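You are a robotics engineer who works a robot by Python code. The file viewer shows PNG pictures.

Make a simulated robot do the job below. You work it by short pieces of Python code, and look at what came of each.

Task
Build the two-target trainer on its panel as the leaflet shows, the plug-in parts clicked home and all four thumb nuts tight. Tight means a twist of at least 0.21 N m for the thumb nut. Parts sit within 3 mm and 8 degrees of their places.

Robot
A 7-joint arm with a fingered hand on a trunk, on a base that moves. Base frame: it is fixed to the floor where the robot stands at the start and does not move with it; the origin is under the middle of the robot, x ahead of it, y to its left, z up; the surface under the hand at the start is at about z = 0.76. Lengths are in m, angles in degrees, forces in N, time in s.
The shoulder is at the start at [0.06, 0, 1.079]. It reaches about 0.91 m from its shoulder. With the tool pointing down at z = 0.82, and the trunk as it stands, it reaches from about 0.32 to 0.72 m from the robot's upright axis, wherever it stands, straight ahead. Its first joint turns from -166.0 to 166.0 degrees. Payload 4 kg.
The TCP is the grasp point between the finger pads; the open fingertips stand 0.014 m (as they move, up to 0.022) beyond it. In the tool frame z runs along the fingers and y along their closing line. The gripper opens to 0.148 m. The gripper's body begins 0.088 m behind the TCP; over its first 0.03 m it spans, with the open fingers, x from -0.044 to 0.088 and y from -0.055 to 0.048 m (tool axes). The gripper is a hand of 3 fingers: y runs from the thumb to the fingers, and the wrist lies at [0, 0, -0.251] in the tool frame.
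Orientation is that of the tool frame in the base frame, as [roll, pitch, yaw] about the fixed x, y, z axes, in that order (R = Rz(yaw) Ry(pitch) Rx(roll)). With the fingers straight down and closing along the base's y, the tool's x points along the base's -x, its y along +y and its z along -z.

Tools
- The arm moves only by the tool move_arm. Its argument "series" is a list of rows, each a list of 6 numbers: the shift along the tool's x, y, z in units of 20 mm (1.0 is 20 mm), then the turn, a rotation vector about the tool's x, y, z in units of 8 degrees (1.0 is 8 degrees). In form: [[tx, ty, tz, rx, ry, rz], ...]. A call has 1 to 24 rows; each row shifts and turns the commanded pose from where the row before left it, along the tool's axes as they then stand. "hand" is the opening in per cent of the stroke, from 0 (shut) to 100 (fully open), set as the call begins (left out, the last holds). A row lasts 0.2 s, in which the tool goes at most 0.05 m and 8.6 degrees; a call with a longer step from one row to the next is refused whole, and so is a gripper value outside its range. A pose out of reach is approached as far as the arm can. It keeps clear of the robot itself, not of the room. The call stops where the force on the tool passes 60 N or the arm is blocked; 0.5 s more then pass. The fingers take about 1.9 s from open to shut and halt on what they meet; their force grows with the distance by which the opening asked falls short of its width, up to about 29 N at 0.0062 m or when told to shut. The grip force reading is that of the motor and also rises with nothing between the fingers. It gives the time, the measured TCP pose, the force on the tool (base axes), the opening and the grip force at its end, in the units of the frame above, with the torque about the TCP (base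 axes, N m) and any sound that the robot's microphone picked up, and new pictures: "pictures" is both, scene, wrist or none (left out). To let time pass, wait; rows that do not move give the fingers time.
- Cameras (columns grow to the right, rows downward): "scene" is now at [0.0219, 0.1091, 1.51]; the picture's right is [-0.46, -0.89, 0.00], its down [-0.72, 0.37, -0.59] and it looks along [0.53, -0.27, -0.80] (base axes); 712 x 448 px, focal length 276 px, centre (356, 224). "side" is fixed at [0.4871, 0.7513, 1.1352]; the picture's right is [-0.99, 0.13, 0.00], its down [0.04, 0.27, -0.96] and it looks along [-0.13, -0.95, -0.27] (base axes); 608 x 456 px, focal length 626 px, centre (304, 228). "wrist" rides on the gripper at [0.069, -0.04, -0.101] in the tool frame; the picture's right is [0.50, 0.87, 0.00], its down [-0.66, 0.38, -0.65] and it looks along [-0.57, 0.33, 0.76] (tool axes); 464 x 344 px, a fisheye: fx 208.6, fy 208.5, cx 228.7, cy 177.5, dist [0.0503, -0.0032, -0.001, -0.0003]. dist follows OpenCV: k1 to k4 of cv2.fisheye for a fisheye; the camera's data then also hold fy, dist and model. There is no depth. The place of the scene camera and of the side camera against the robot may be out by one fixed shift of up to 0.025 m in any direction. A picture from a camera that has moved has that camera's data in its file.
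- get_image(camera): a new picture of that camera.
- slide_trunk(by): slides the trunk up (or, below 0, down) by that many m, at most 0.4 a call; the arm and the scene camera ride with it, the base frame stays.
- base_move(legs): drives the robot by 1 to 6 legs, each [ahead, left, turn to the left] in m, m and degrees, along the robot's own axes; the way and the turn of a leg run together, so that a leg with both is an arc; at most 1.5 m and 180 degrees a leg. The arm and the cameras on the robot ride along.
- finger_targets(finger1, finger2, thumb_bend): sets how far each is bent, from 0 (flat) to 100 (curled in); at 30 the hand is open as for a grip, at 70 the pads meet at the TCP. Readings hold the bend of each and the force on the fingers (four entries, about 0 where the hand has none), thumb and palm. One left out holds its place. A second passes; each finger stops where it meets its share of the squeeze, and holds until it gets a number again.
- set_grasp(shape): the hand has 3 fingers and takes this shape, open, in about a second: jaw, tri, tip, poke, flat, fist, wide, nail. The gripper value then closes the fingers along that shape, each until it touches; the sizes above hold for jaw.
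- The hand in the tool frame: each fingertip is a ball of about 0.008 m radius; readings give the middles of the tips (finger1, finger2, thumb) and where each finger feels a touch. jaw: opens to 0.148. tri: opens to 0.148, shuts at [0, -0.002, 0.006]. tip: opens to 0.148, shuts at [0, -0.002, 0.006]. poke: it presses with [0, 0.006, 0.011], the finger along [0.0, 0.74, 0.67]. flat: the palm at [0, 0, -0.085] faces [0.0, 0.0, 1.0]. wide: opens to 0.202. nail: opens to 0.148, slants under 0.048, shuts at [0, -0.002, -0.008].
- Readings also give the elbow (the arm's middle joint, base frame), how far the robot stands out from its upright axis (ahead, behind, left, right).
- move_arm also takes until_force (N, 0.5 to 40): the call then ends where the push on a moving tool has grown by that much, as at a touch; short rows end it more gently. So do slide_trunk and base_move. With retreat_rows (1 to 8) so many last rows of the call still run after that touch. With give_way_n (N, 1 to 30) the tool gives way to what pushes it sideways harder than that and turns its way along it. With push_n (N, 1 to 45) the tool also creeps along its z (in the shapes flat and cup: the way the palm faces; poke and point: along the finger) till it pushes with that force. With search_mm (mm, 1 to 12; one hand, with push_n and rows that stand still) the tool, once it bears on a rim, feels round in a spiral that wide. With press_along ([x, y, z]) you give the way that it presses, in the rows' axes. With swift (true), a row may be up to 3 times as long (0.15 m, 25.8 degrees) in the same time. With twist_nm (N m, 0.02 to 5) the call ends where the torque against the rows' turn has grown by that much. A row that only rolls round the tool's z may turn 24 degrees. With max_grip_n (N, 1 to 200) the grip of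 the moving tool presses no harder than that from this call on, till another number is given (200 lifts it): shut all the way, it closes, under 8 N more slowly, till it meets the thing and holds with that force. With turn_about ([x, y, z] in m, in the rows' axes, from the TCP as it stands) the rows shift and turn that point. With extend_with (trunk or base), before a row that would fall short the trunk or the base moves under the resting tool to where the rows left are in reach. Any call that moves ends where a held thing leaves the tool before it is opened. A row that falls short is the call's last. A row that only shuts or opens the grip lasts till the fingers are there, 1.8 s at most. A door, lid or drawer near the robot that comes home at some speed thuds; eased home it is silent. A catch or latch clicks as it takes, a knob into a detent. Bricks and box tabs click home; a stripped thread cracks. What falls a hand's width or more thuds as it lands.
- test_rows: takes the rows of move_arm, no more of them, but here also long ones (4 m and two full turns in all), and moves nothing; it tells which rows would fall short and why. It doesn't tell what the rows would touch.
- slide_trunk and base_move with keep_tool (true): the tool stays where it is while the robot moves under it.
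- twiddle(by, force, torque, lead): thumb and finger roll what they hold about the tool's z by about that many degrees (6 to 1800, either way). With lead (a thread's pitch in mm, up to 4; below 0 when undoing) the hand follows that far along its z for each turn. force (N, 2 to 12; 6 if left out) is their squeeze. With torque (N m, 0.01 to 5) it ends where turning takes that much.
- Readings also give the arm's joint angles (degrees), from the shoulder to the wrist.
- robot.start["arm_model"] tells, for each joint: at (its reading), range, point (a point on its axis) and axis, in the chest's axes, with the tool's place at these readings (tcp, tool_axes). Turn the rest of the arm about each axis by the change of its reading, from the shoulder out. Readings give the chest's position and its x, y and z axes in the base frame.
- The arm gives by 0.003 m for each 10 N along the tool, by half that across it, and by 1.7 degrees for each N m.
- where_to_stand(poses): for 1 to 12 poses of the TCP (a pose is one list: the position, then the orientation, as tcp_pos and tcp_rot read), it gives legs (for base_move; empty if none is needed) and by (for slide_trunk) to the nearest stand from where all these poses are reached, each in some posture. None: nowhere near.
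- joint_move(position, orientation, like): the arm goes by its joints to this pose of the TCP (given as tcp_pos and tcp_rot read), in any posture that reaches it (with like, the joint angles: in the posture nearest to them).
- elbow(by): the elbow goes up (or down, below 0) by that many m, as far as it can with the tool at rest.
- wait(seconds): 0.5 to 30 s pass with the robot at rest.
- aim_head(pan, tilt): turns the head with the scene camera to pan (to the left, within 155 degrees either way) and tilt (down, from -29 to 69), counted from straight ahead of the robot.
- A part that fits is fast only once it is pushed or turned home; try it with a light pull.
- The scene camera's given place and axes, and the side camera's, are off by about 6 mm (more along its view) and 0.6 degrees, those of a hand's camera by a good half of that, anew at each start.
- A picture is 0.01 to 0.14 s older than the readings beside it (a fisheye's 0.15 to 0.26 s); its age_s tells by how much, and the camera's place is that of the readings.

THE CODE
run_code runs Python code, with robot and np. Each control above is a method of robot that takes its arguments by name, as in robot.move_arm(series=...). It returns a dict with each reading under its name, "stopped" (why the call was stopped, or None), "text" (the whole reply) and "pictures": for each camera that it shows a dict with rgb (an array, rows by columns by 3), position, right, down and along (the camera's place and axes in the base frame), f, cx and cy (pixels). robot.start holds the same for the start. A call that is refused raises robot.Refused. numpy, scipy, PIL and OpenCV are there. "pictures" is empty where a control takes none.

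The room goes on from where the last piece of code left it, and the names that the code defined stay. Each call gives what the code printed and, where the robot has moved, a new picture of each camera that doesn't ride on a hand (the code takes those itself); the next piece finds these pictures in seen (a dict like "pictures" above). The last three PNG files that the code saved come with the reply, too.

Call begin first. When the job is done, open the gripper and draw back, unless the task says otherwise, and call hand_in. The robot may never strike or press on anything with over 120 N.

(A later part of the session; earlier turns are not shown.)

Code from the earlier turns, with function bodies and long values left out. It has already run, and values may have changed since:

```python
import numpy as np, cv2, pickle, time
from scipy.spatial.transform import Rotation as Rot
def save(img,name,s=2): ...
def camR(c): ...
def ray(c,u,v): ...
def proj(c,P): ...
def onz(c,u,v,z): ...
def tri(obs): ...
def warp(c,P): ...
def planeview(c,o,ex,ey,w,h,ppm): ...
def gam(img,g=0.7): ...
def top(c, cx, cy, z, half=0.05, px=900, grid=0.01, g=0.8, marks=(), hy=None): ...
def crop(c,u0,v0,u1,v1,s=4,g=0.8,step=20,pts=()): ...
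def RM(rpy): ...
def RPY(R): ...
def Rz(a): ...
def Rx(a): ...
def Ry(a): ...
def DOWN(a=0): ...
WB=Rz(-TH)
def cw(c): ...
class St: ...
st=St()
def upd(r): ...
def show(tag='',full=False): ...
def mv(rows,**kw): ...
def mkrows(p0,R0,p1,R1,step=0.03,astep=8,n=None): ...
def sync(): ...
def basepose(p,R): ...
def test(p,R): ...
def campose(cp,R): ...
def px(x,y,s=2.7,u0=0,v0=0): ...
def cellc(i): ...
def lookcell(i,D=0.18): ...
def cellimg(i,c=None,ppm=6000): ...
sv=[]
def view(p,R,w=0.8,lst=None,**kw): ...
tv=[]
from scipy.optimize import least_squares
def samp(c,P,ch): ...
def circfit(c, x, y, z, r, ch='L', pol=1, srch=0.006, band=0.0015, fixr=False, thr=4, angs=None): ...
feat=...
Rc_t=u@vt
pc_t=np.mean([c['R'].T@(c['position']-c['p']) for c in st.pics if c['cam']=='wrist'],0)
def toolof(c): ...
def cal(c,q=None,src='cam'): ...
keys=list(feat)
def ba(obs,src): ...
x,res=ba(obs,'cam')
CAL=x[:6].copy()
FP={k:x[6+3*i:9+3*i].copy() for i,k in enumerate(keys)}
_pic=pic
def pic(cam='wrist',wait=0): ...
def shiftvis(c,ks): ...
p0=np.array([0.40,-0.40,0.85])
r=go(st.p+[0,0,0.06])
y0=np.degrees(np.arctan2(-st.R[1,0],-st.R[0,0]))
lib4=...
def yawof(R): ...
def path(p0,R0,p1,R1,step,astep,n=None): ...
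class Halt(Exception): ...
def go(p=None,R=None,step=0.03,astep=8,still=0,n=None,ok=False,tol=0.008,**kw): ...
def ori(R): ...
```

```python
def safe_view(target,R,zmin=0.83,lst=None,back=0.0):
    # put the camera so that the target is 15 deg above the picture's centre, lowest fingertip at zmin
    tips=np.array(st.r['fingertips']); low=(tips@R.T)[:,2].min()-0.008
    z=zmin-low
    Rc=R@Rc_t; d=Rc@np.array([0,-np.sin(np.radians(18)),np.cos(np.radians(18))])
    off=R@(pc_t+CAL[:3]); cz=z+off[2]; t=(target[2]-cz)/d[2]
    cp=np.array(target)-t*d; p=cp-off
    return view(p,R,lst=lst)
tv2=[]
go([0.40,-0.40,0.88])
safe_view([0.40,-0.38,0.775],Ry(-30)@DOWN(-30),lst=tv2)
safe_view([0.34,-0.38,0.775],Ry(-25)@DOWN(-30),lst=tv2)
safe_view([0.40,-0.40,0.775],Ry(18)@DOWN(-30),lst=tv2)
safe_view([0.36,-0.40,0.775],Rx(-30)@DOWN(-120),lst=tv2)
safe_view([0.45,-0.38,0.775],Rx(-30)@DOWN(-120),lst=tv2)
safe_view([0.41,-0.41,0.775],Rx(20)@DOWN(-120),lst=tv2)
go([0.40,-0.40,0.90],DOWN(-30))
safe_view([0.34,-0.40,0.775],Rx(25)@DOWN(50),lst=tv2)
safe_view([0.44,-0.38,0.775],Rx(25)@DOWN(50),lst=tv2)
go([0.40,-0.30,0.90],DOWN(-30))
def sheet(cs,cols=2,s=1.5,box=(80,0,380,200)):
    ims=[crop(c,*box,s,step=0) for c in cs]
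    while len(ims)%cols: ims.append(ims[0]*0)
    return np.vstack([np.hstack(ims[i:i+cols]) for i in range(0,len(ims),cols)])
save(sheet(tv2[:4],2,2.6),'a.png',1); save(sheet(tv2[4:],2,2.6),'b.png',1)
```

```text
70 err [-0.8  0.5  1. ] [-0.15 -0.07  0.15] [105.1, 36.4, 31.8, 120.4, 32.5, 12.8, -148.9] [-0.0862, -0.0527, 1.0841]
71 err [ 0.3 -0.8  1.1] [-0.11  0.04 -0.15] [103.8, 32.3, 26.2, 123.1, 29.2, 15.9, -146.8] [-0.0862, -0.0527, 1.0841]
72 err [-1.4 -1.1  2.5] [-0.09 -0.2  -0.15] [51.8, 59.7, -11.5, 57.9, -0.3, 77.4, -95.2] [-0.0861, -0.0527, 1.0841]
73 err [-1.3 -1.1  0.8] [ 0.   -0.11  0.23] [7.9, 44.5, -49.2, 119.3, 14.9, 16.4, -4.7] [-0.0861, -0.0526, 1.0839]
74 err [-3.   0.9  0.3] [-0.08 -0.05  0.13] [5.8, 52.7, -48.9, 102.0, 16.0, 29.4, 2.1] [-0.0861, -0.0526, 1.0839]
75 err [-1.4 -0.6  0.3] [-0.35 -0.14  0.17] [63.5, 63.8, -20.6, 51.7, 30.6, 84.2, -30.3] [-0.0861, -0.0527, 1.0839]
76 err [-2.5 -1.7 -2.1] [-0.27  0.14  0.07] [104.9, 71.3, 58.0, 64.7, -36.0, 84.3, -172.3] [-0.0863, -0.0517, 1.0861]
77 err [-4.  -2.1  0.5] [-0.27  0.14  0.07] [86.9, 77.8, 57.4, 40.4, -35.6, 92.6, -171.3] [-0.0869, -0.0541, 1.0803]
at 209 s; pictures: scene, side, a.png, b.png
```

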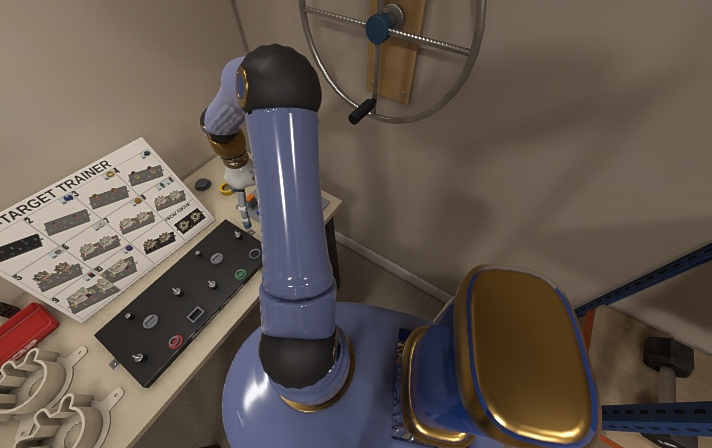

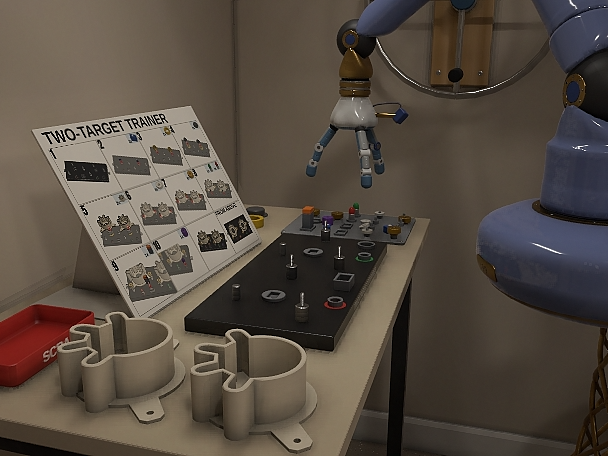

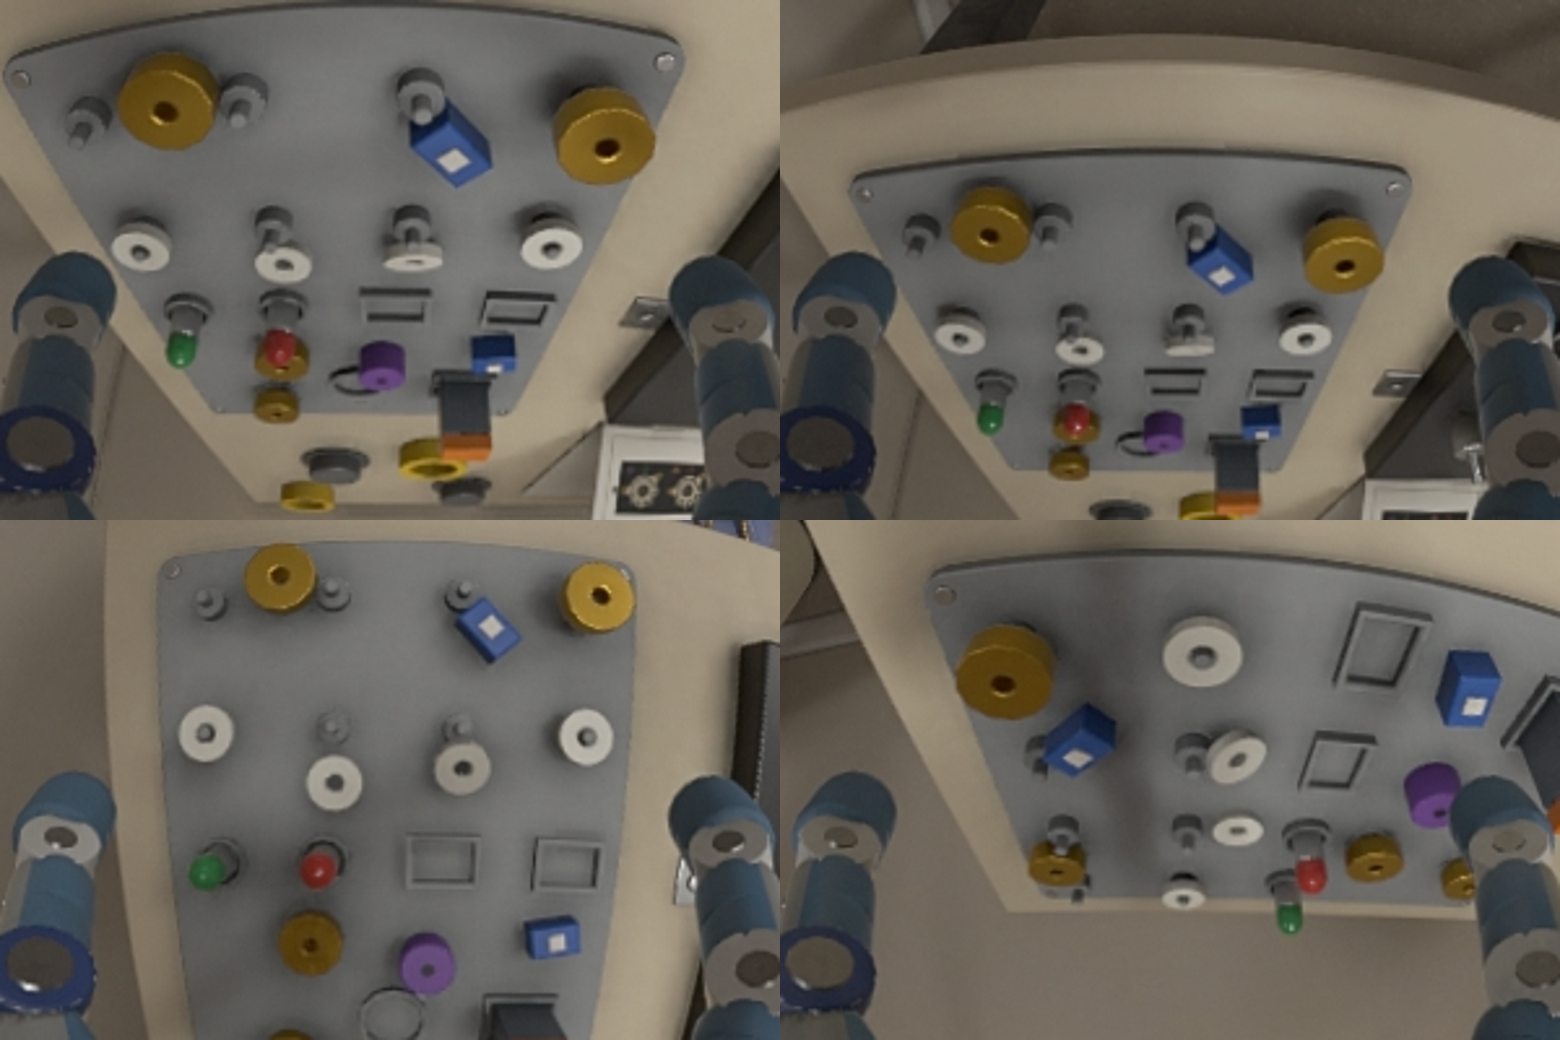

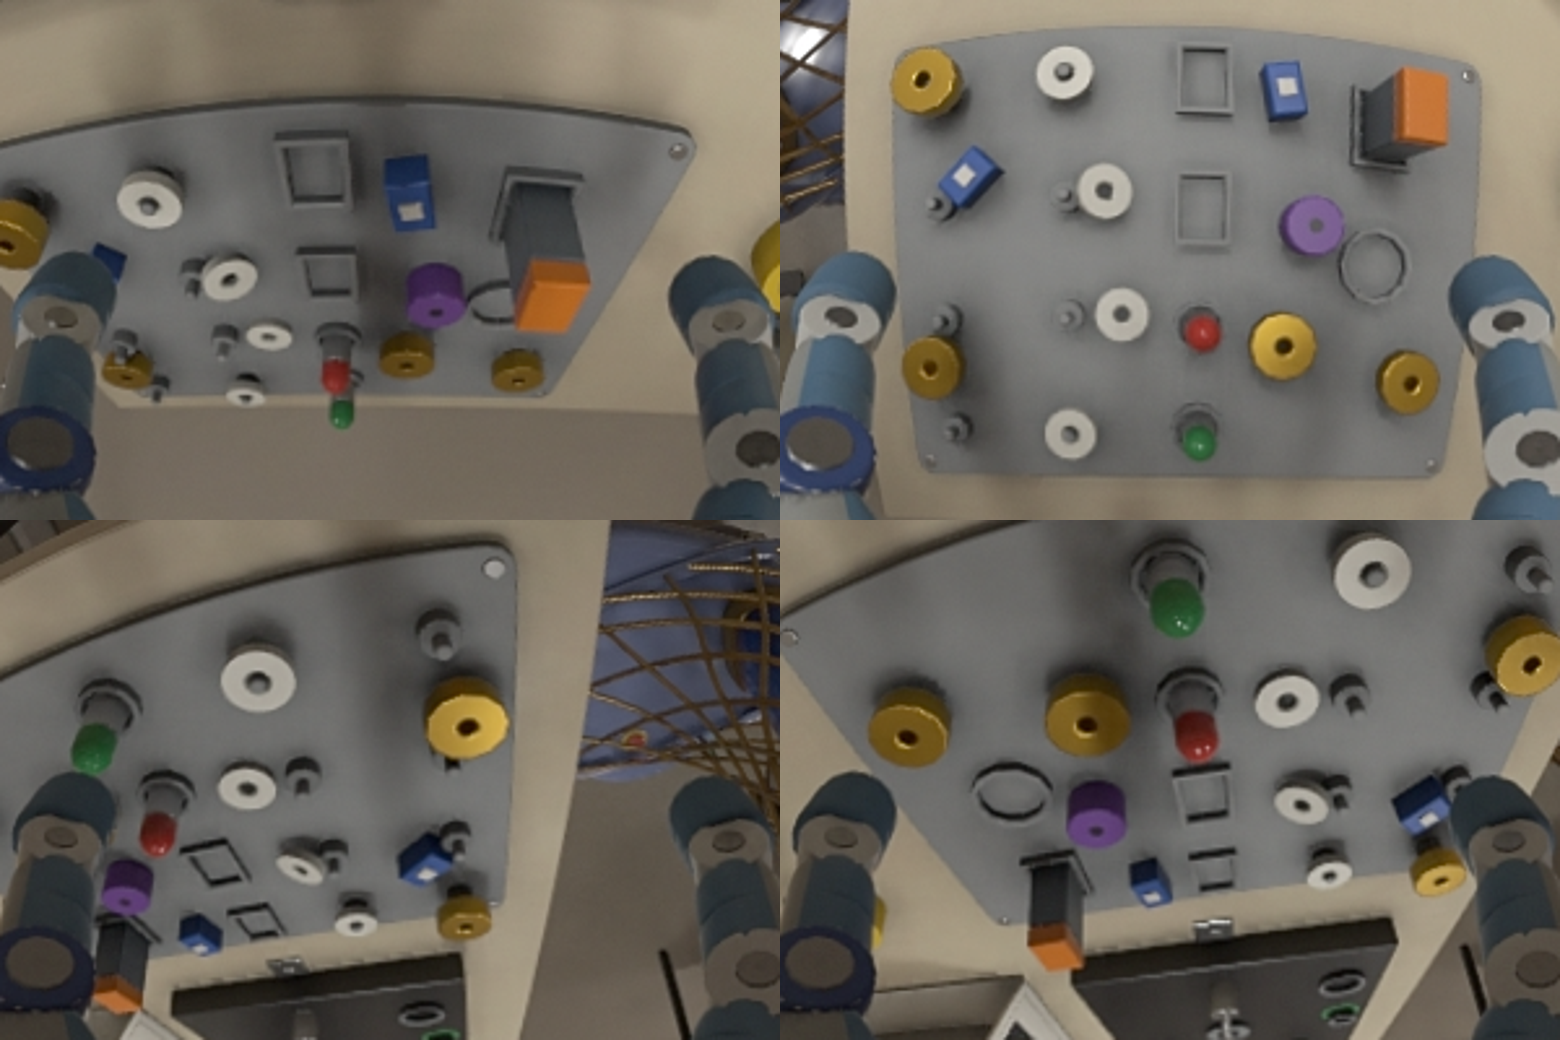

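```python
def blob(c,x,y,z,half=0.007,ch='L'):
    for it in range(2):
        g=np.arange(-half,half+1e-9,0.0002); X,Y=np.meshgrid(x+g,y+g,indexing='ij')
        P=np.stack([X,Y,z+0*X],-1); uv=proj(c,P)
        if uv[...,1].min()<1: return None
        a=warp(c,P).astype(float); v=a[...,0]
        hi=np.percentile(v,97); lo=np.percentile(v,40); m=(v>(hi+lo)/2).astype(np.uint8)
        n,lab,stt,cen=cv2.connectedComponentsWithStats(m); k=lab[len(g)//2,len(g)//2]
        if k==0: return None
        mm=lab==k; x,y=X[mm].mean(),Y[mm].mean(); area=mm.sum()*0.04
    return dict(P=np.array([x,y,z]),r=np.sqrt(area)/1000,inl=1.0 if 30<area<60 else 0,uv=proj(c,[x,y,z]))
feat.update({'sw1':([0.4505,-0.328,0.781],0,'blob',1),'sw2':([0.3255,-0.3645,0.781],0,'blob',1),
'n1':([0.312,-0.323,0.790],0.003,'Y',-1),'n3':([0.309,-0.444,0.781],0.003,'Y',-1),'n4':([0.511,-0.447,0.781],0.003,'Y',-1),
'bs':([0.345,-0.201,0.789],0.016,'L',1)})
for k in feat:
    if k not in FP: FP[k]=np.array(feat[k][0])
def findf(c,k,srch=0.003):
    P=FP[k]; _,r,ch,pol=feat[k]
    if ch=='blob': return blob(c,*P)
    f=circfit(c,*P,r,ch,pol,srch=srch)
    if f and abs(f['r']-r)>0.0007: return None
    return f
def collect(views,keys):
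    obs=[]
    for c in views:
        c.update(cal(c))
        for k in keys:
            if np.linalg.norm(FP[k]-c['position'])>0.27: continue
            f=findf(c,k)
            if f and f['inl']>0.65: obs.append((c,k,f['uv']))
    return obs
def viewcam(c,q,d):
    # pose = mean of both readings + correction d
    e=cal(c,q); p=(e['tp']+c['p'])/2+d[:3]; R=Rot.from_rotvec(d[3:]).as_matrix()@Rot.from_matrix([e['tR'],c['R']]).mean().as_matrix()
    e['tp'],e['tR']=p,R; e['position']=p+R@(pc_t+q[:3]); e['right'],e['down'],e['along']=(R@Rot.from_rotvec(q[3:6]).as_matrix()@Rc_t).T
    return e
def ba2(obs,keys,freecal=True):
    vs=list({id(o[0]):o[0] for o in obs}.values()); nk=len(keys)
    byv=[[(keys.index(k),uv) for c,k,uv in obs if c is v] for v in vs]
    def f(x,parts=False):
        q=x[:6]; P=x[6:6+3*nk].reshape(-1,3); D=x[6+3*nk:].reshape(-1,6); out=[]
        for v,d,o in zip(vs,D,byv):
            e=viewcam(v,q,d); out.append((proj(e,P[[i for i,_ in o]])-np.array([u for _,u in o])).ravel()/0.15)
        out=np.concatenate(out)
        if parts: return out*0.15,D
        pri=[q[:3]/0.004,q[3:]/0.006] if freecal else [(q-CAL)/1e-6]
        return np.concatenate([out,(D[:,:3]/0.0005).ravel(),(D[:,3:]/np.radians(0.05)).ravel(),(P-np.array([FP[k] for k in keys])).ravel()/0.02]+pri)
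    x0=np.concatenate([CAL]+[FP[k] for k in keys]+[np.zeros(6*len(vs))])
    s=least_squares(f,x0,x_scale=0.001,loss='soft_l1',f_scale=2,max_nfev=25)
    res,D=f(s.x,True); cov=np.linalg.inv(s.jac.T@s.jac); sd_=np.sqrt(np.diag(cov))
    print('n',len(obs),'rms',np.sqrt((res**2).mean()),'cal',s.x[:3]*1e3,np.degrees(s.x[3:6]),'sd',sd_[:3]*1e3,np.degrees(sd_[3:6]),'D',D[:,:3].std(0)*1e3,np.degrees(D[:,3:].std(0)))
    for i,k in enumerate(keys): FP[k]=s.x[6+3*i:9+3*i]; print(k,np.round(FP[k]*1e3,1),sum(o[1]==k for o in obs))
    for v,d in zip(vs,D): v['D']=d
    return s.x[:6]
keys=list(feat); t0=time.time()
obs=collect(sv+tv+tv2,keys); CAL=ba2(obs,keys); print(time.time()-t0)
obs=collect(sv+tv+tv2,keys); CAL=ba2(obs,keys); print(time.time()-t0)
```

```text
n 129 rms 0.09063279417146658 cal [ 4.413  -3.9685 -1.133 ] [-0.1052 -0.4589 -0.1825] sd [0.2062 0.2022 0.5972] [0.0431 0.0436 0.043 ] D [0.3113 0.4135 0.4705] [0.0125 0.0126 0.0188]
dL [428.3  87.4 787.6] 7
dR [ 427.5 -128.   787.3] 7
red [336.4  84.8 782.8] 6
grn [ 335.5 -130.6  782.3] 5
w1 [ 366.9 -323.1  778.6] 14
w3 [ 388.7 -422.9  770.6] 13
w4 [ 366.2 -473.   778.7] 11
n2 [ 455.3 -433.9  780. ] 7
bz [ 465.3 -384.3  782.9] 10
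sw1 [ 453.  -328.9  781.4] 9
sw2 [ 326.9 -362.9  781.4] 9
n1 [ 311.9 -322.7  788. ] 11
n3 [ 305.9 -442.   780.1] 9
n4 [ 513.6 -447.6  780.3] 5
bs [ 345.1 -199.6  787.8] 6
22.921831846237183
n 129 rms 0.08858922115269675 cal [ 4.5042 -3.9157 -0.9676] [-0.0856 -0.4847 -0.1956] sd [0.203  0.2035 0.6011] [0.0421 0.0423 0.0414] D [0.3123 0.4077 0.4569] [0.013  0.0098 0.0183]
dL [428.3  87.3 787.5] 7
dR [ 427.6 -127.9  787. ] 6
red [336.4  84.8 782.6] 6
grn [ 335.6 -130.5  781.8] 6
w1 [ 366.9 -323.1  778.5] 14
w3 [ 388.7 -422.8  770.6] 13
w4 [ 366.2 -472.9  778.6] 11
n2 [ 455.3 -433.8  780. ] 7
bz [ 465.3 -384.3  782.7] 9
sw1 [ 452.9 -328.8  781.3] 10
sw2 [ 326.9 -362.9  781.3] 10
n1 [ 311.9 -322.7  787.9] 11
n3 [ 305.9 -442.   780. ] 9
n4 [ 513.6 -447.5  780.1] 5
bs [ 345.3 -199.5  787.4] 5
49.94580101966858
at 209 s; pictures: none, as the robot has not moved
```

```python
def refine(c):
    if 'D' in c: e=viewcam(c,CAL,c['D'])
    else: e=viewcam(c,CAL,np.zeros(6))
    c.update(e); return c
def localize(c,ks,verbose=False):
    # refine the pose of one picture from known features
    c.pop('D',None); refine(c); o=[]
    for k in ks:
        if np.linalg.norm(FP[k]-c['position'])>0.27: continue
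        f=findf(c,k,0.002)
        if f and f['inl']>0.6: o.append((k,f['uv']))
    if not o: c['used']=[]; return c
    P=np.array([FP[k] for k,_ in o]); U=np.array([u for _,u in o])
    def f(d): return np.concatenate([(proj(viewcam(c,CAL,d),P)-U).ravel()/0.15,d[:3]/0.0005,d[3:]/np.radians(0.04)])
    s=least_squares(f,np.zeros(6),x_scale=0.001,loss='soft_l1',f_scale=2); c['D']=s.x; refine(c); c['used']=[k for k,_ in o]
    if verbose: print(c['used'],np.round(s.x[:3]*1e3,1),np.round(s.fun[:-6]*0.15,2))
    return c
def pic(cam='wrist',wait=0):
    c=_pic(cam,wait); c['cp']=st.cp.copy(); c['cR']=st.cR.copy(); c['q']=st.r['joint angles']; c['chest']=st.r['chest position']
    if cam=='wrist': refine(c)
    return c
for c in sv+tv+tv2: refine(c)
pv=[]
go([0.40,-0.15,0.90],DOWN(-30))
view([0.44,-0.13,0.85],DOWN(-30),lst=pv)
safe_view([0.41,-0.15,0.79],Ry(-25)@DOWN(-30),zmin=0.84,lst=pv)
safe_view([0.39,-0.13,0.79],Rx(-25)@DOWN(-120),zmin=0.84,lst=pv)
safe_view([0.39,0.03,0.79],Rx(-25)@DOWN(-120),zmin=0.84,lst=pv)
safe_view([0.39,0.12,0.79],Rx(-20)@DOWN(-120),zmin=0.84,lst=pv)
safe_view([0.41,0.07,0.79],Ry(-25)@DOWN(-30),zmin=0.84,lst=pv)
view([0.44,0.085,0.85],DOWN(-30),lst=pv)
safe_view([0.39,0.08,0.79],Rx(25)@DOWN(50),zmin=0.84,lst=pv)
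safe_view([0.39,-0.10,0.79],Rx(25)@DOWN(50),zmin=0.84,lst=pv)
go([0.40,-0.15,0.90],DOWN(-30))
save(sheet(pv[1:5],2,2.6),'a.png',1); save(sheet(pv[5:9],2,2.6),'b.png',1)
ims=[top(tv[3],*FP['sw1'][:2],0.780,0.02,450,0.005),top(tv2[5],*FP['sw2'][:2],0.780,0.02,450,0.005),top(tv[1],*FP['sw2'][:2],0.780,0.02,450,0.005)]
ims2=[top(pv[0],*FP['dR'],0.02,450,0.005),top(pv[6],*FP['dL'],0.02,450,0.005),top(sv[8],*FP['dL'],0.02,450,0.005)]
save(np.vstack([np.hstack(ims),np.hstack(ims2)]),'c.png',1)
```

```text
78 err [-2.7 -1.1 -0.7] [-0.01 -0.22  0.2 ] [61.1, 40.4, 36.4, 108.3, -34.6, 42.5, -41.7] [-0.0861, -0.0526, 1.0788]
79 err [-2.3 -2.5  2. ] [-0.04 -0.01  0.09] [58.1, 18.8, 17.3, 140.7, -46.8, -3.6, -32.3] [-0.0862, -0.0526, 1.0788]
80 err [-1.5 -1.5 -1.1] [ 0.12  0.06 -0.25] [-8.4, 32.4, -27.2, 119.0, -17.8, 36.6, 52.9] [-0.0857, -0.053, 1.0789]
81 err [-2.3 -0.9  0.1] [ 0.2   0.01 -0.25] [-23.1, 37.4, -21.7, 106.9, -11.7, 50.2, 66.2] [-0.0857, -0.053, 1.0789]
82 err [-1.3 -1.6 -0.8] [-0.07 -0.17 -0.28] [-25.3, 40.1, -17.7, 99.3, -6.6, 53.5, 68.6] [-0.0857, -0.053, 1.0789]
83 err [-3.1 -0.6  0.3] [-0.35 -0.17 -0.08] [-30.8, 22.9, -31.6, 138.0, -50.1, -0.5, 17.3] [-0.0857, -0.053, 1.0789]
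84 err [-4.  -1.1  0.9] [-0.1  -0.17 -0.3 ] [25.4, 39.2, 26.2, 104.6, -24.9, 41.9, -21.8] [-0.0864, -0.0513, 1.0788]
85 err [-1.3 -0.9  0.6] [ 0.09 -0.07 -0.1 ] [74.5, 49.6, 64.6, 120.4, -32.4, 36.0, -110.8] [-0.0873, -0.052, 1.0798]
86 err [-1.8 -0.4 -0.6] [ 0.09 -0.07 -0.2 ] [96.5, 56.0, 66.0, 111.4, -32.8, 52.2, -133.8] [-0.0874, -0.0521, 1.0798]
at 239 s; pictures: scene, side, a.png, b.png, c.png
```

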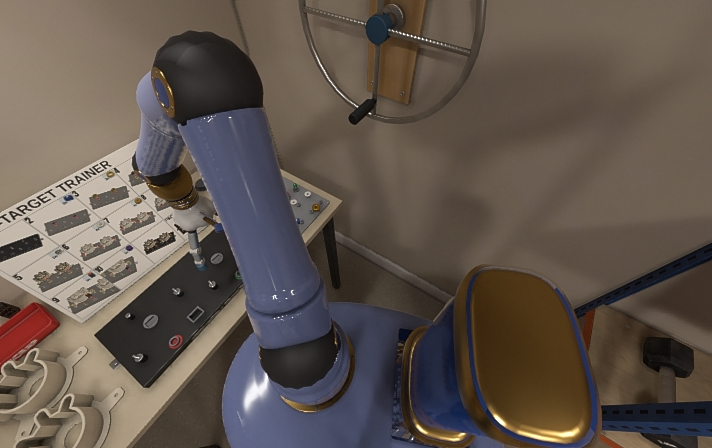

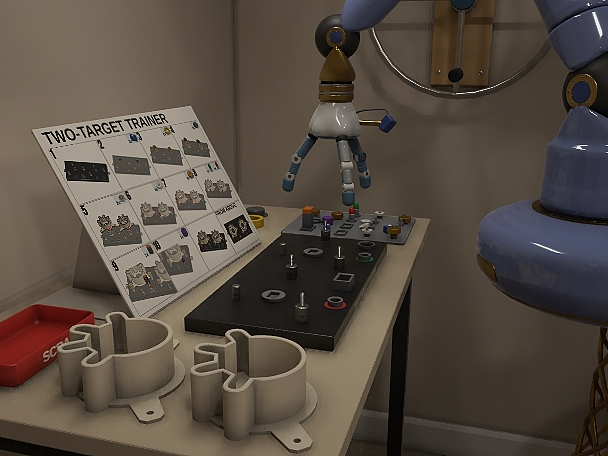

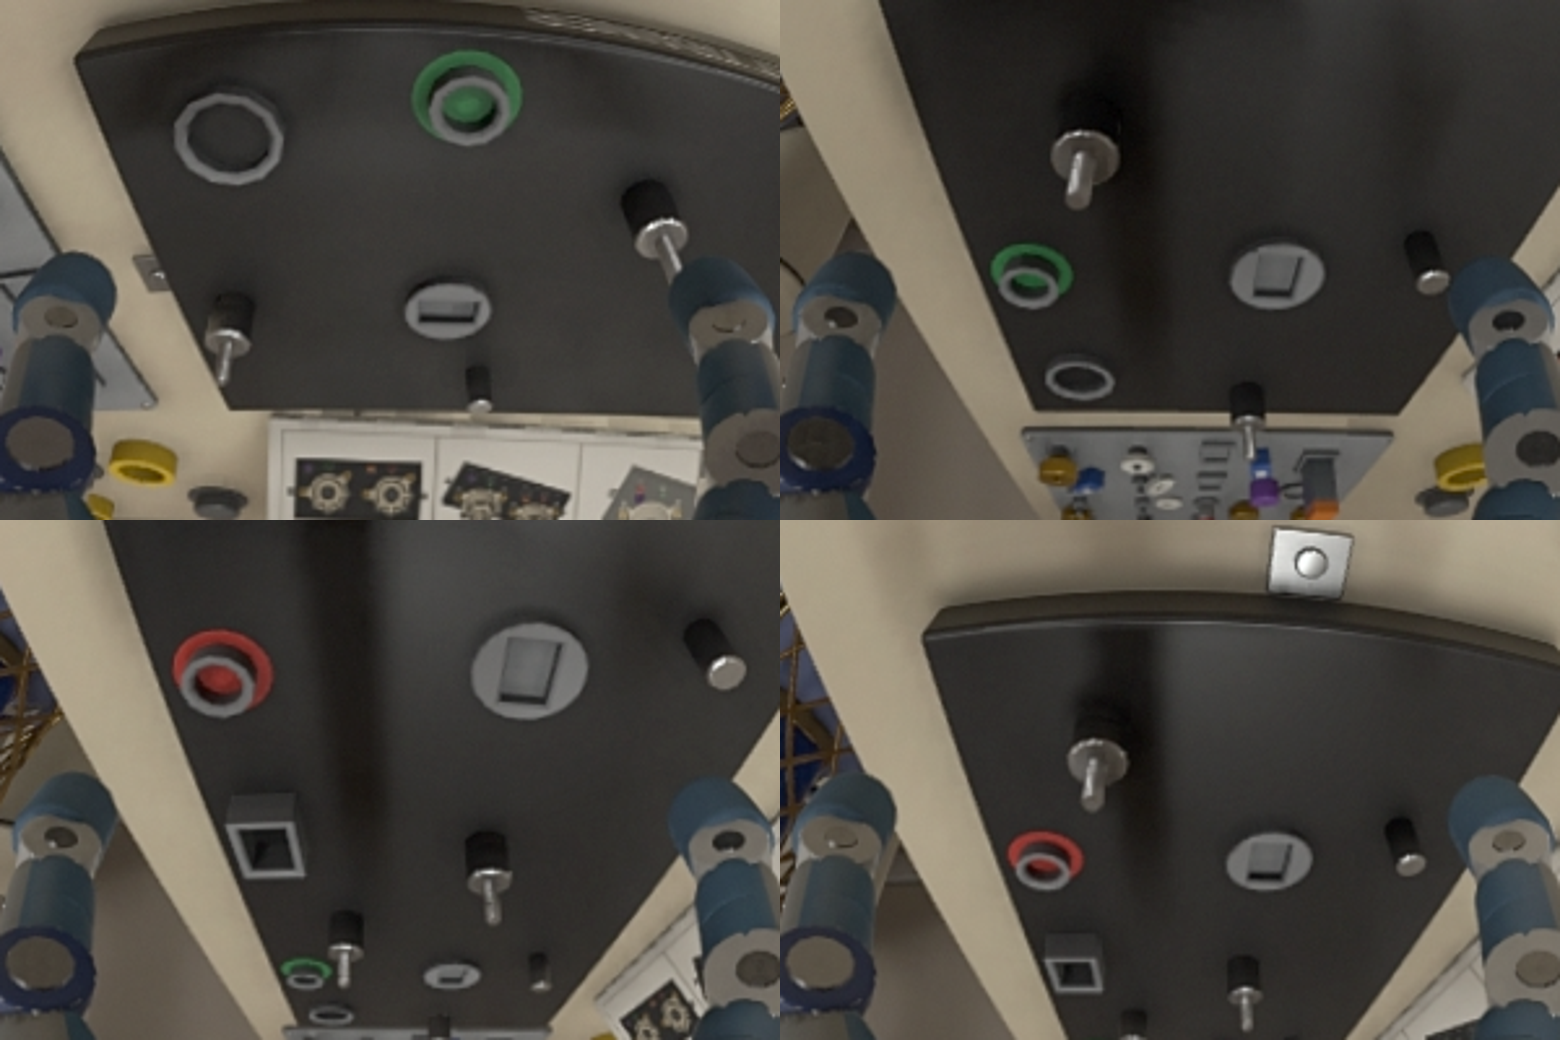

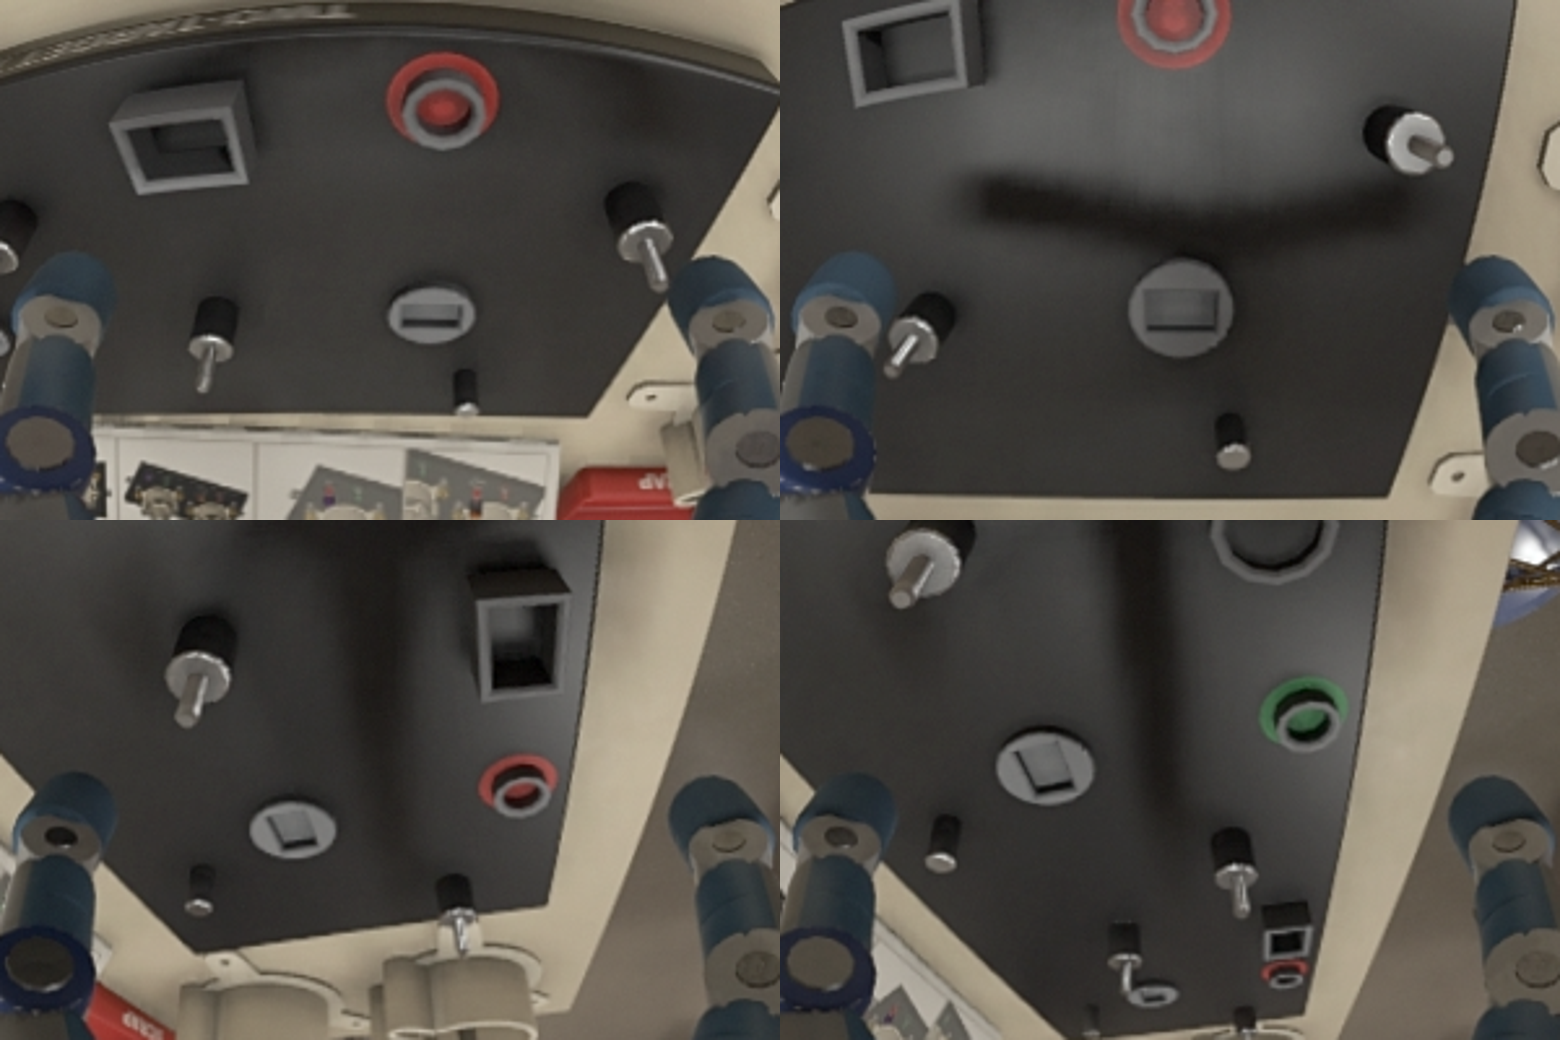

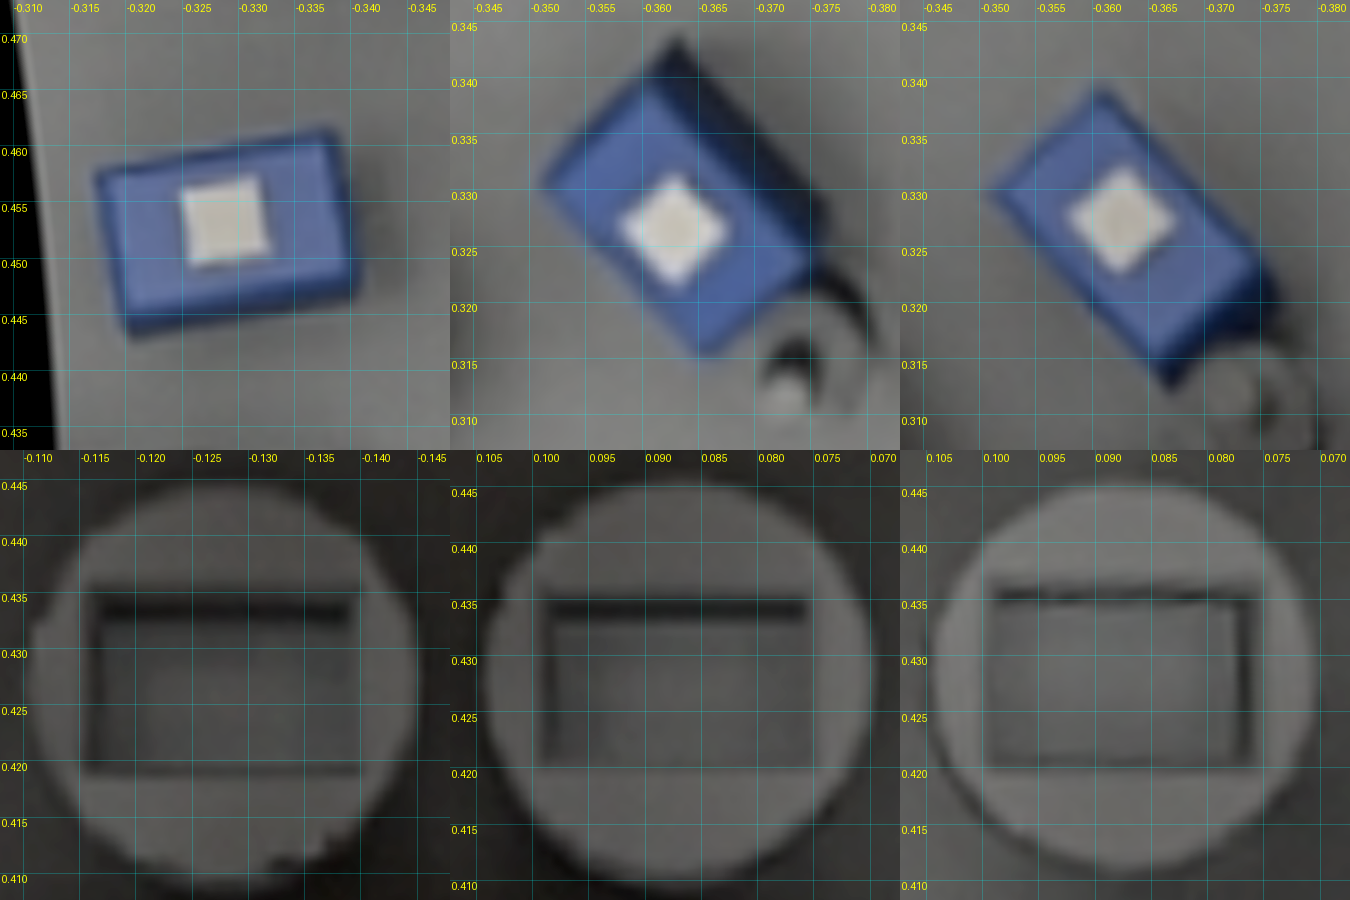

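```python
def sp(x,y,col,row,s=2.6): return ((x-780*col)/s-.5+80,(y-520*row)/s-.5)
for c in pv: localize(c,['dL','dR','red','grn','bs'],True)
T={'sA_tip':[(pv[4],*sp(1093,803,1,1)),(pv[5],*sp(658,283,0,0)),(pv[6],*sp(1444,156,1,0))],
'sA_sh':[(pv[4],*sp(1098,763,1,1)),(pv[5],*sp(646,241,0,0)),(pv[6],*sp(1416,143,1,0))],
'sB_tip':[(pv[3],*sp(492,917,0,1)),(pv[7],*sp(185,719,0,1)),(pv[6],*sp(892,370,1,0))],
'sB_sh':[(pv[3],*sp(490,877,0,1)),(pv[7],*sp(198,678,0,1)),(pv[5],*sp(212,346,0,0))],
'sC_tip':[(pv[2],*sp(1077,201,1,0)),(pv[8],*sp(1242,912,1,1))],
'sC_sh':[(pv[2],*sp(1085,157,1,0)),(pv[8],*sp(1237,874,1,1)),(pv[1],*sp(661,236,0,0))],
'sD_tip':[(pv[1],*sp(223,380,0,0)),(pv[8],*sp(901,597,1,1))],
'sD_sh':[(pv[1],*sp(229,338,0,0)),(pv[8],*sp(924,563,1,1))],
'redrim':[(pv[3],*sp(218,686,0,1)),(pv[5],*sp(443,114,0,0)),(pv[7],*sp(522,795,0,1))],
'grnrim':[(pv[1],*sp(470,110,0,0)),(pv[2],*sp(1029,287,1,0)),(pv[8],*sp(1308,725,1,1))],
'postL':[(pv[3],*sp(726,672,0,1)),(pv[6],*sp(1233,456,1,0)),(pv[7],*sp(199,906,0,1))],
'postR':[(pv[2],*sp(1434,281,1,0)),(pv[8],*sp(942,857,1,1))],
'rk1':[(pv[5],*sp(135,193,0,0)),(pv[6],*sp(856,106,1,0)),(pv[7],*sp(474,599,0,1))],
'rk2':[(pv[5],*sp(248,183,0,0)),(pv[6],*sp(969,87,1,0)),(pv[7],*sp(481,700,0,1))],
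'rk3':[(pv[5],*sp(110,124,0,0)),(pv[6],*sp(843,20,1,0)),(pv[7],*sp(571,595,0,1))]}
TP={}
for k,o in T.items():
    P,e=tri(o); TP[k]=P; print(k,np.round(P*1e3,1),np.abs(e).max())
for k in 'ABCD': feat['s'+k]=(TP['s%s_sh'%k],0.008,'L',1); FP['s'+k]=TP['s%s_sh'%k]
for k in ('redrim','grnrim'): feat[k]=(TP[k],0.0108,'X',1); FP[k]=TP[k]
for k in ('postL','postR'): feat[k]=(TP[k],0.0058,'L',1); FP[k]=TP[k]
for k in 'ABCD':
    print(k,[ (lambda f:None if f is None else (round(f['r']*1e3,1),round(f['inl'],2)))(circfit(c,*FP['s'+k],0.008,srch=0.002)) for c in pv])
```

```text
['dR', 'bs'] [ 0.3 -0.1  0.5] [ 0.01  0.07 -0.02 -0.03]
['dR', 'grn', 'bs'] [-1.2  0.3 -0.4] [ 0.13  0.07 -0.1  -0.2   0.05  0.07]
['dR', 'grn', 'bs'] [ 0.5  0.5 -0.2] [ 0.08 -0.05 -0.11  0.05  0.09 -0.04]
['dL', 'red'] [-0.3  0.2 -0.1] [-0.01 -0.02 -0.01  0.  ]
['dL', 'red'] [-0.5 -0.   0.1] [-0.   -0.19 -0.04  0.21]
['dL', 'red', 'grn'] [0.3 0.8 0.1] [ 0.1   0.02 -0.04  0.11 -0.03 -0.13]
['dL'] [0.2 0.3 0.1] [0.02 0.02]
['dL', 'red'] [-0.5  0.4 -0.1] [ 0.09 -0.1  -0.04  0.11]
['dR', 'grn'] [0.1 0.  0.1] [-0.    0.04 -0.   -0.03]
sA_tip [366.5 149.7 820.1] 0.7
sA_sh [366.3 149.9 802.5] 0.6
sB_tip [428.2  -0.6 819.8] 0.9
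sB_sh [428.3  -0.1 800.9] 0.4
sC_tip [365.8 -66.1 819.6] 0.1
sC_sh [365.5 -65.7 800.9] 0.6
sD_tip [ 428.  -215.7  818.8] 0.3
sD_sh [ 427.5 -215.7  799.6] 0.7
redrim [336.3  84.5 788.7] 0.1
grnrim [ 335.6 -130.6  788.2] 0.4
postL [478.7 106.8 801.8] 0.2
postR [ 478.  -108.9  800.4] 0.8
rk1 [352.7  -5.  797.3] 0.7
rk2 [352.8  29.9 797.1] 0.5
rk3 [327.4  -4.  797.9] 0.1
A [None, None, None, None, (np.float64(8.9), np.float64(0.85)), (np.float64(8.8), np.float64(0.82)), (np.float64(8.3), np.float64(0.85)), (np.float64(7.0), np.float64(0.33)), (np.float64(10.1), np.float64(0.22))]
B [(np.float64(7.8), np.float64(0.39)), None, None, (np.float64(9.0), np.float64(0.69)), (np.float64(9.0), np.float64(0.42)), (np.float64(9.1), np.float64(0.85)), (np.float64(8.7), np.float64(0.75)), (np.float64(8.9), np.float64(0.82)), (np.float64(9.3), np.float64(0.58))]
C [(np.float64(8.2), np.float64(0.88)), (np.float64(8.8), np.float64(0.82)), (np.float64(9.0), np.float64(0.86)), (np.float64(9.2), np.float64(0.6)), (np.float64(8.6), np.float64(0.36)), (np.float64(9.0), np.float64(0.88)), (np.float64(8.8), np.float64(0.88)), None, (np.float64(9.1), np.float64(0.65))]
D [(np.float64(8.8), np.float64(0.81)), (np.float64(9.3), np.float64(0.69)), (np.float64(6.5), np.float64(0.46)), (np.float64(5.6), np.float64(0.39)), (np.float64(7.6), np.float64(0.46)), None, None, None, (np.float64(8.8), np.float64(0.74))]
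at 239 s; pictures: none, as the robot has not moved
```

```python
T={'rimA':[(tv2[3],*sp(1355,604,1,1)),(tv2[5],*sp(1177,44,1,0)),(tv2[2],*sp(604,838,0,1))],
'rimB':[(tv2[3],*sp(1433,614,1,1)),(tv2[5],*sp(1233,46,1,0)),(tv2[2],*sp(601,891,0,1))],
'rockA':[(tv2[4],*sp(531,264,0,0)),(tv2[5],*sp(1401,68,1,0))],
'rockB':[(tv2[4],*sp(572,331,0,0)),(tv2[5],*sp(1448,144,1,0))],
'rockC':[(tv2[4],*sp(517,331,0,0)),(tv2[5],*sp(1399,144,1,0))],
'swc':[(tv2[3],*sp(1499,675,1,1)),(tv2[5],*sp(1302,62,1,0))],
'swd':[(tv2[3],*sp(1489,726,1,1)),(tv2[5],*sp(1306,117,1,0))],
'screw':[(tv2[4],*sp(678,151,0,0)),(tv2[5],*sp(1468,76,1,0))],
'w2':[(tv2[3],*sp(1238,759,1,1)),(tv2[5],*sp(1105,190,1,0)),(tv2[2],*sp(463,768,0,1)),(tv2[7],*sp(1303,804,1,1))],
'peg6':[(tv2[0],*sp(422,114,0,0)),(tv2[5],*sp(933,206,1,0)),(tv2[2],*sp(465,586,0,1))],
'ledR':[(tv2[3],*sp(1311,879,1,1)),(tv2[5],*sp(1203,334,1,0)),(tv2[2],*sp(318,871,0,1)),(tv2[7],*sp(1196,743,1,1))],
'ledG':[(tv2[3],*sp(1290,921,1,1)),(tv2[5],*sp(1199,443,1,0)),(tv2[2],*sp(206,873,0,1)),(tv2[7],*sp(1177,613,1,1))]}
for k,o in T.items():
    P,e=tri(o); TP[k]=P; print(k,np.round(P*1e3,1),np.abs(e).max())
upd(robot.elbow(by=0.1)); sync()
go([0.49,-0.02,0.86],DOWN(0),hand=18); go([0.49,-0.02,0.803],still=3); show(full=True)
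c=localize(pic(wait=0.5),['dL','dR','red','grn'],True); print(c['tp'],c['p'])
r=go([0.49,-0.02,0.788],step=0.0008,until_force=2.5,ok=True); print(r['text'])
c=localize(pic(wait=0.6),['dL','dR','red','grn'],True); print(c['tp'],c['p']); show(full=True)
save(c['rgb'],'a.png',2)
```

```text
rimA [ 409.7 -307.7  767. ] 1.0
rimB [ 433.2 -306.9  767. ] 0.8
rockA [ 488.5 -324.1  805.6] 1.3
rockB [ 507.1 -351.1  810.3] 0.8
rockC [ 488.3 -353.9  809.5] 1.0
swc [ 458.8 -317.1  777.4] 1.2
swd [ 462.9 -339.   777.8] 2.0
screw [ 540.  -305.5  765.3] 0.0
w2 [ 382.3 -371.7  773.4] 0.3
peg6 [ 311.5 -373.2  779.6] 0.7
ledR [ 421.2 -427.8  790.9] 0.9
ledG [ 421.  -472.7  790.1] 0.6
 t 242.8 p [ 0.4891 -0.021   0.8053] yaw -0.0 z [-0.009  0.003 -1.   ] F [ 0.3 -0.3 -0.2] T [ 0.02  0.01 -0.03] w 0.0276 g 0.1 stop: None {'mean force': [-0.35, -0.37, -0.24], "joints allow a turn about the tool's z of": [300.0, -130.0]}
   tips [[0.0178, 0.009, 0.0051], [-0.018, 0.0109, 0.0051], [0.0003, -0.0214, 0.0058]] ff [0.0, 0.0, 0.0, 0.0, 0.1, 0.1] bend [63.0, 63.0, 63.0] q [40.2, 50.0, 29.6, 96.0, -33.2, 43.4, -61.2] chest [-0.0864, -0.0516, 1.0789]
['dL'] [-0.2  0.1  0.1] [ 0.02 -0.  ]
[ 0.4888 -0.0203  0.8048] [ 0.4891 -0.021   0.8054]
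t: 245.7
tcp_pos: [0.4416, -0.2149, 0.7975]
tcp_rot: [179.9, -0.5, 156.5]
force: [0.0, 0.1, 1.3]
torque: [-0.04, 0.02, -0.01]
width: 0.0275
gripper_force: 0.0
shape: tri
bend: [63.0, 63.0, 63.0]
finger forces: [0.0, 0.0, 0.1, 0.1, 1.0, 0.1]
fingertips: [[0.0178, 0.009, 0.0051], [-0.018, 0.0109, 0.0051], [0.0, -0.0215, 0.0062]]
touch: [-, -, [-0.0038, -0.0233, 0.0152]]
joint angles: [39.7, 51.1, 29.0, 95.3, -33.6, 42.9, -61.0]
elbow: [0.2016, -0.2191, 1.2642]
joints allow a turn about the tool's z of: [300.0, -130.0]
trunk travel left (down, up): [-0.514, 0.076]
robot x, y, heading: [-0.0895, -0.0526, -0.2]
stands out: [0.593, 0.34, 0.31, 0.311]
chest position: [-0.0864, -0.0516, 1.0789]
chest axes: [[1.0, -0.0013, 0.0], [0.0013, 1.0, 0.0], [0.0, 0.0, 1.0]]
head pan, tilt: [-80.1, 55.0]
stopped in row 10: the force on the tool changed by as much as was asked; the commanded pose now lies on the row's line, as far along as the tool got
['dL'] [ 0.  -0.  -0.1] [-0.01 -0.  ]
[ 0.4909 -0.0203  0.7972] [ 0.4907 -0.021   0.7975]
 t 246.3 p [ 0.4907 -0.021   0.7975] yaw -0.0 z [-0.009  0.003 -1.   ] F [-0.3  0.3  1.2] T [-0.03 -0.01  0.  ] w 0.0275 g 0.1 stop: None {'mean force': [-0.28, -0.02, 0.93], 'touch': [None, None, [-0.0034, -0.0225, 0.0153]]}
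   tips [[0.0178, 0.009, 0.0051], [-0.018, 0.0109, 0.0051], [0.0, -0.0215, 0.0062]] ff [0.0, 0.1, 0.0, 0.0, 1.0, 0.1] bend [63.0, 63.0, 63.0] q [39.7, 51.1, 29.0, 95.3, -33.6, 42.9, -61.0] chest [-0.0864, -0.0516, 1.0789]
at 246 s; pictures: scene, side, a.png
```

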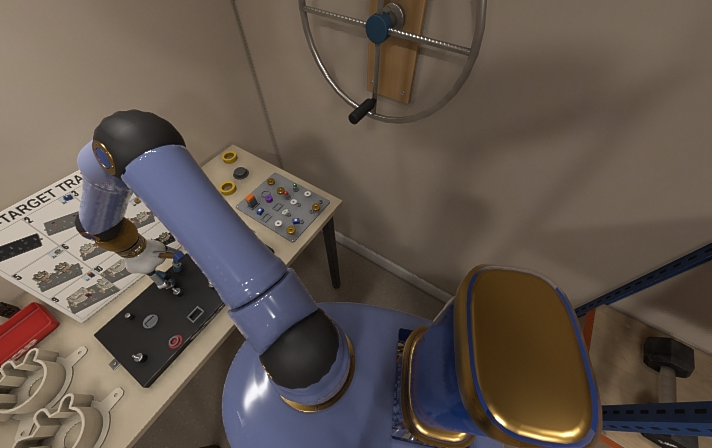

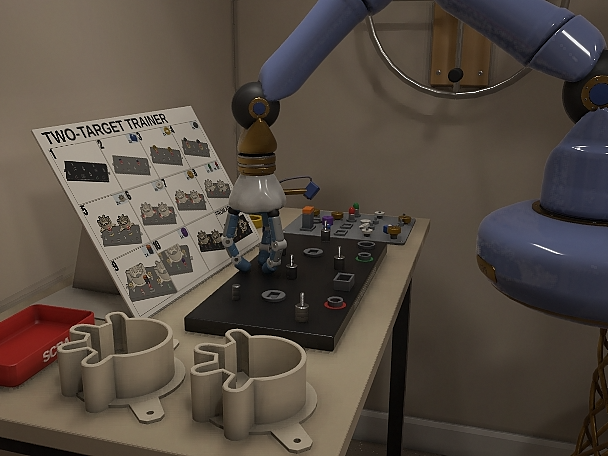

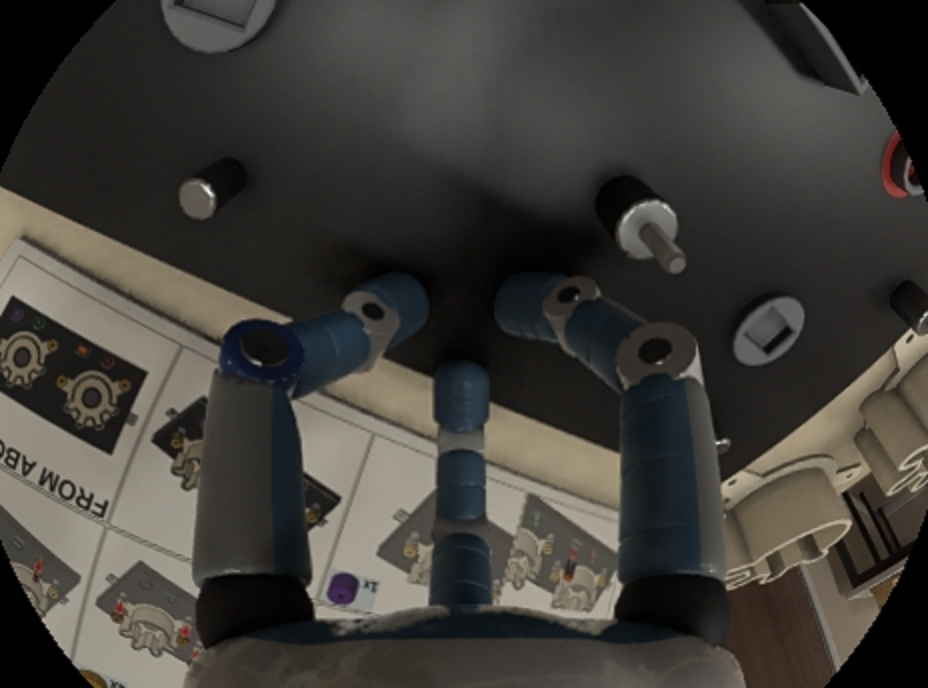

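```python
PANEL=['dL','dR','red','grn','bs']; TRAY=['w1','w3','w4','n1','n2','n3','n4','bz','sw1','sw2']
def look(ks=None,wait=0.5):
    c=pic(wait=wait)
    ks=ks if ks is not None else (PANEL+TRAY)
    localize(c,ks); st.c=c; return c
def servo(p,R=None,ks=None,tol=0.0004,it=4,verbose=True,zfree=False):
    p=np.array(p,float); R=st.cR.copy() if R is None else R
    for i in range(it+1):
        c=look(ks); e=p-c['tp']; ea=np.degrees(np.linalg.norm(Rot.from_matrix(R@c['tR'].T).as_rotvec()))
        if zfree: e[2]=0
        st.cp,st.cR=c['tp'].copy(),c['tR'].copy()
        if (np.linalg.norm(e[:2])<tol and abs(e[2])<1.5*tol and ea<0.25) or i==it: break
        go(c['tp']+e,R,step=0.01)
    if verbose: print('servo',i,'err',np.round(e*1e3,1),round(ea,2),c['used'],'at',np.round(c['tp']*1e3,1))
    return c
def circ3(P,r,n=24): 
    a=np.linspace(0,2*np.pi,n,endpoint=False); return np.array(P)+r*np.stack([np.cos(a),np.sin(a),0*a],-1)
def near(c,pts=(),s=6,box=(150,90,310,210),g=0.7): return crop(c,*box,s,g,step=0,pts=pts)
def tipmarks(p,R,r):
    return [tuple((np.array(p)+R@np.array([r*np.cos(a),r*np.sin(a),0]))[:2])+(0.008,) for a in np.radians([30,150,270])]
go(st.p+[0,0,0.07])
a1=9.6; Rg=DOWN(a1); g1=FP['sw1'].copy(); g1-=Rg[:,1]*0.0017; g1[2]=0.7825
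go([0.45,-0.30,0.87],Rg,hand=19); go([g1[0],g1[1],0.835])
c=servo([g1[0],g1[1],0.835],Rg); show(full=True)
save(near(c,box=(100,20,360,220),s=4),'a.png',1)
save(top(tv2[5],*FP['sw1'][:2],0.778,0.05,800,0.01,marks=tipmarks(g1,Rg,0.022)+tipmarks(g1,Rg,0.043)),'b.png',1)
```

```text
servo 4 err [-0.5 -0.2  0.6] 0.15 ['bs', 'w1', 'n1', 'n2', 'n4', 'bz', 'sw1'] at [ 453.8 -330.3  834.4]
 t 255.3 p [ 0.4536 -0.3295  0.8342] yaw 9.6 z [-0.001  0.003 -1.   ] F [-0.5  0.6 -1.1] T [ 0.04 -0.01 -0.03] w 0.0283 g 0.0 stop: None {'mean force': [-0.5, 0.01, 0.13]}
   tips [[0.0178, 0.009, 0.0051], [-0.018, 0.0109, 0.0051], [-0.0008, -0.022, 0.0061]] ff [0.0, 0.0, 0.0, 0.1, 0.1, 0.0] bend [63.0, 63.0, 62.0] q [75.2, 51.9, 32.4, 86.2, -32.5, 51.6, -108.3] chest [-0.0864, -0.0517, 1.0791]
at 255 s; pictures: scene, side, a.png, b.png
```

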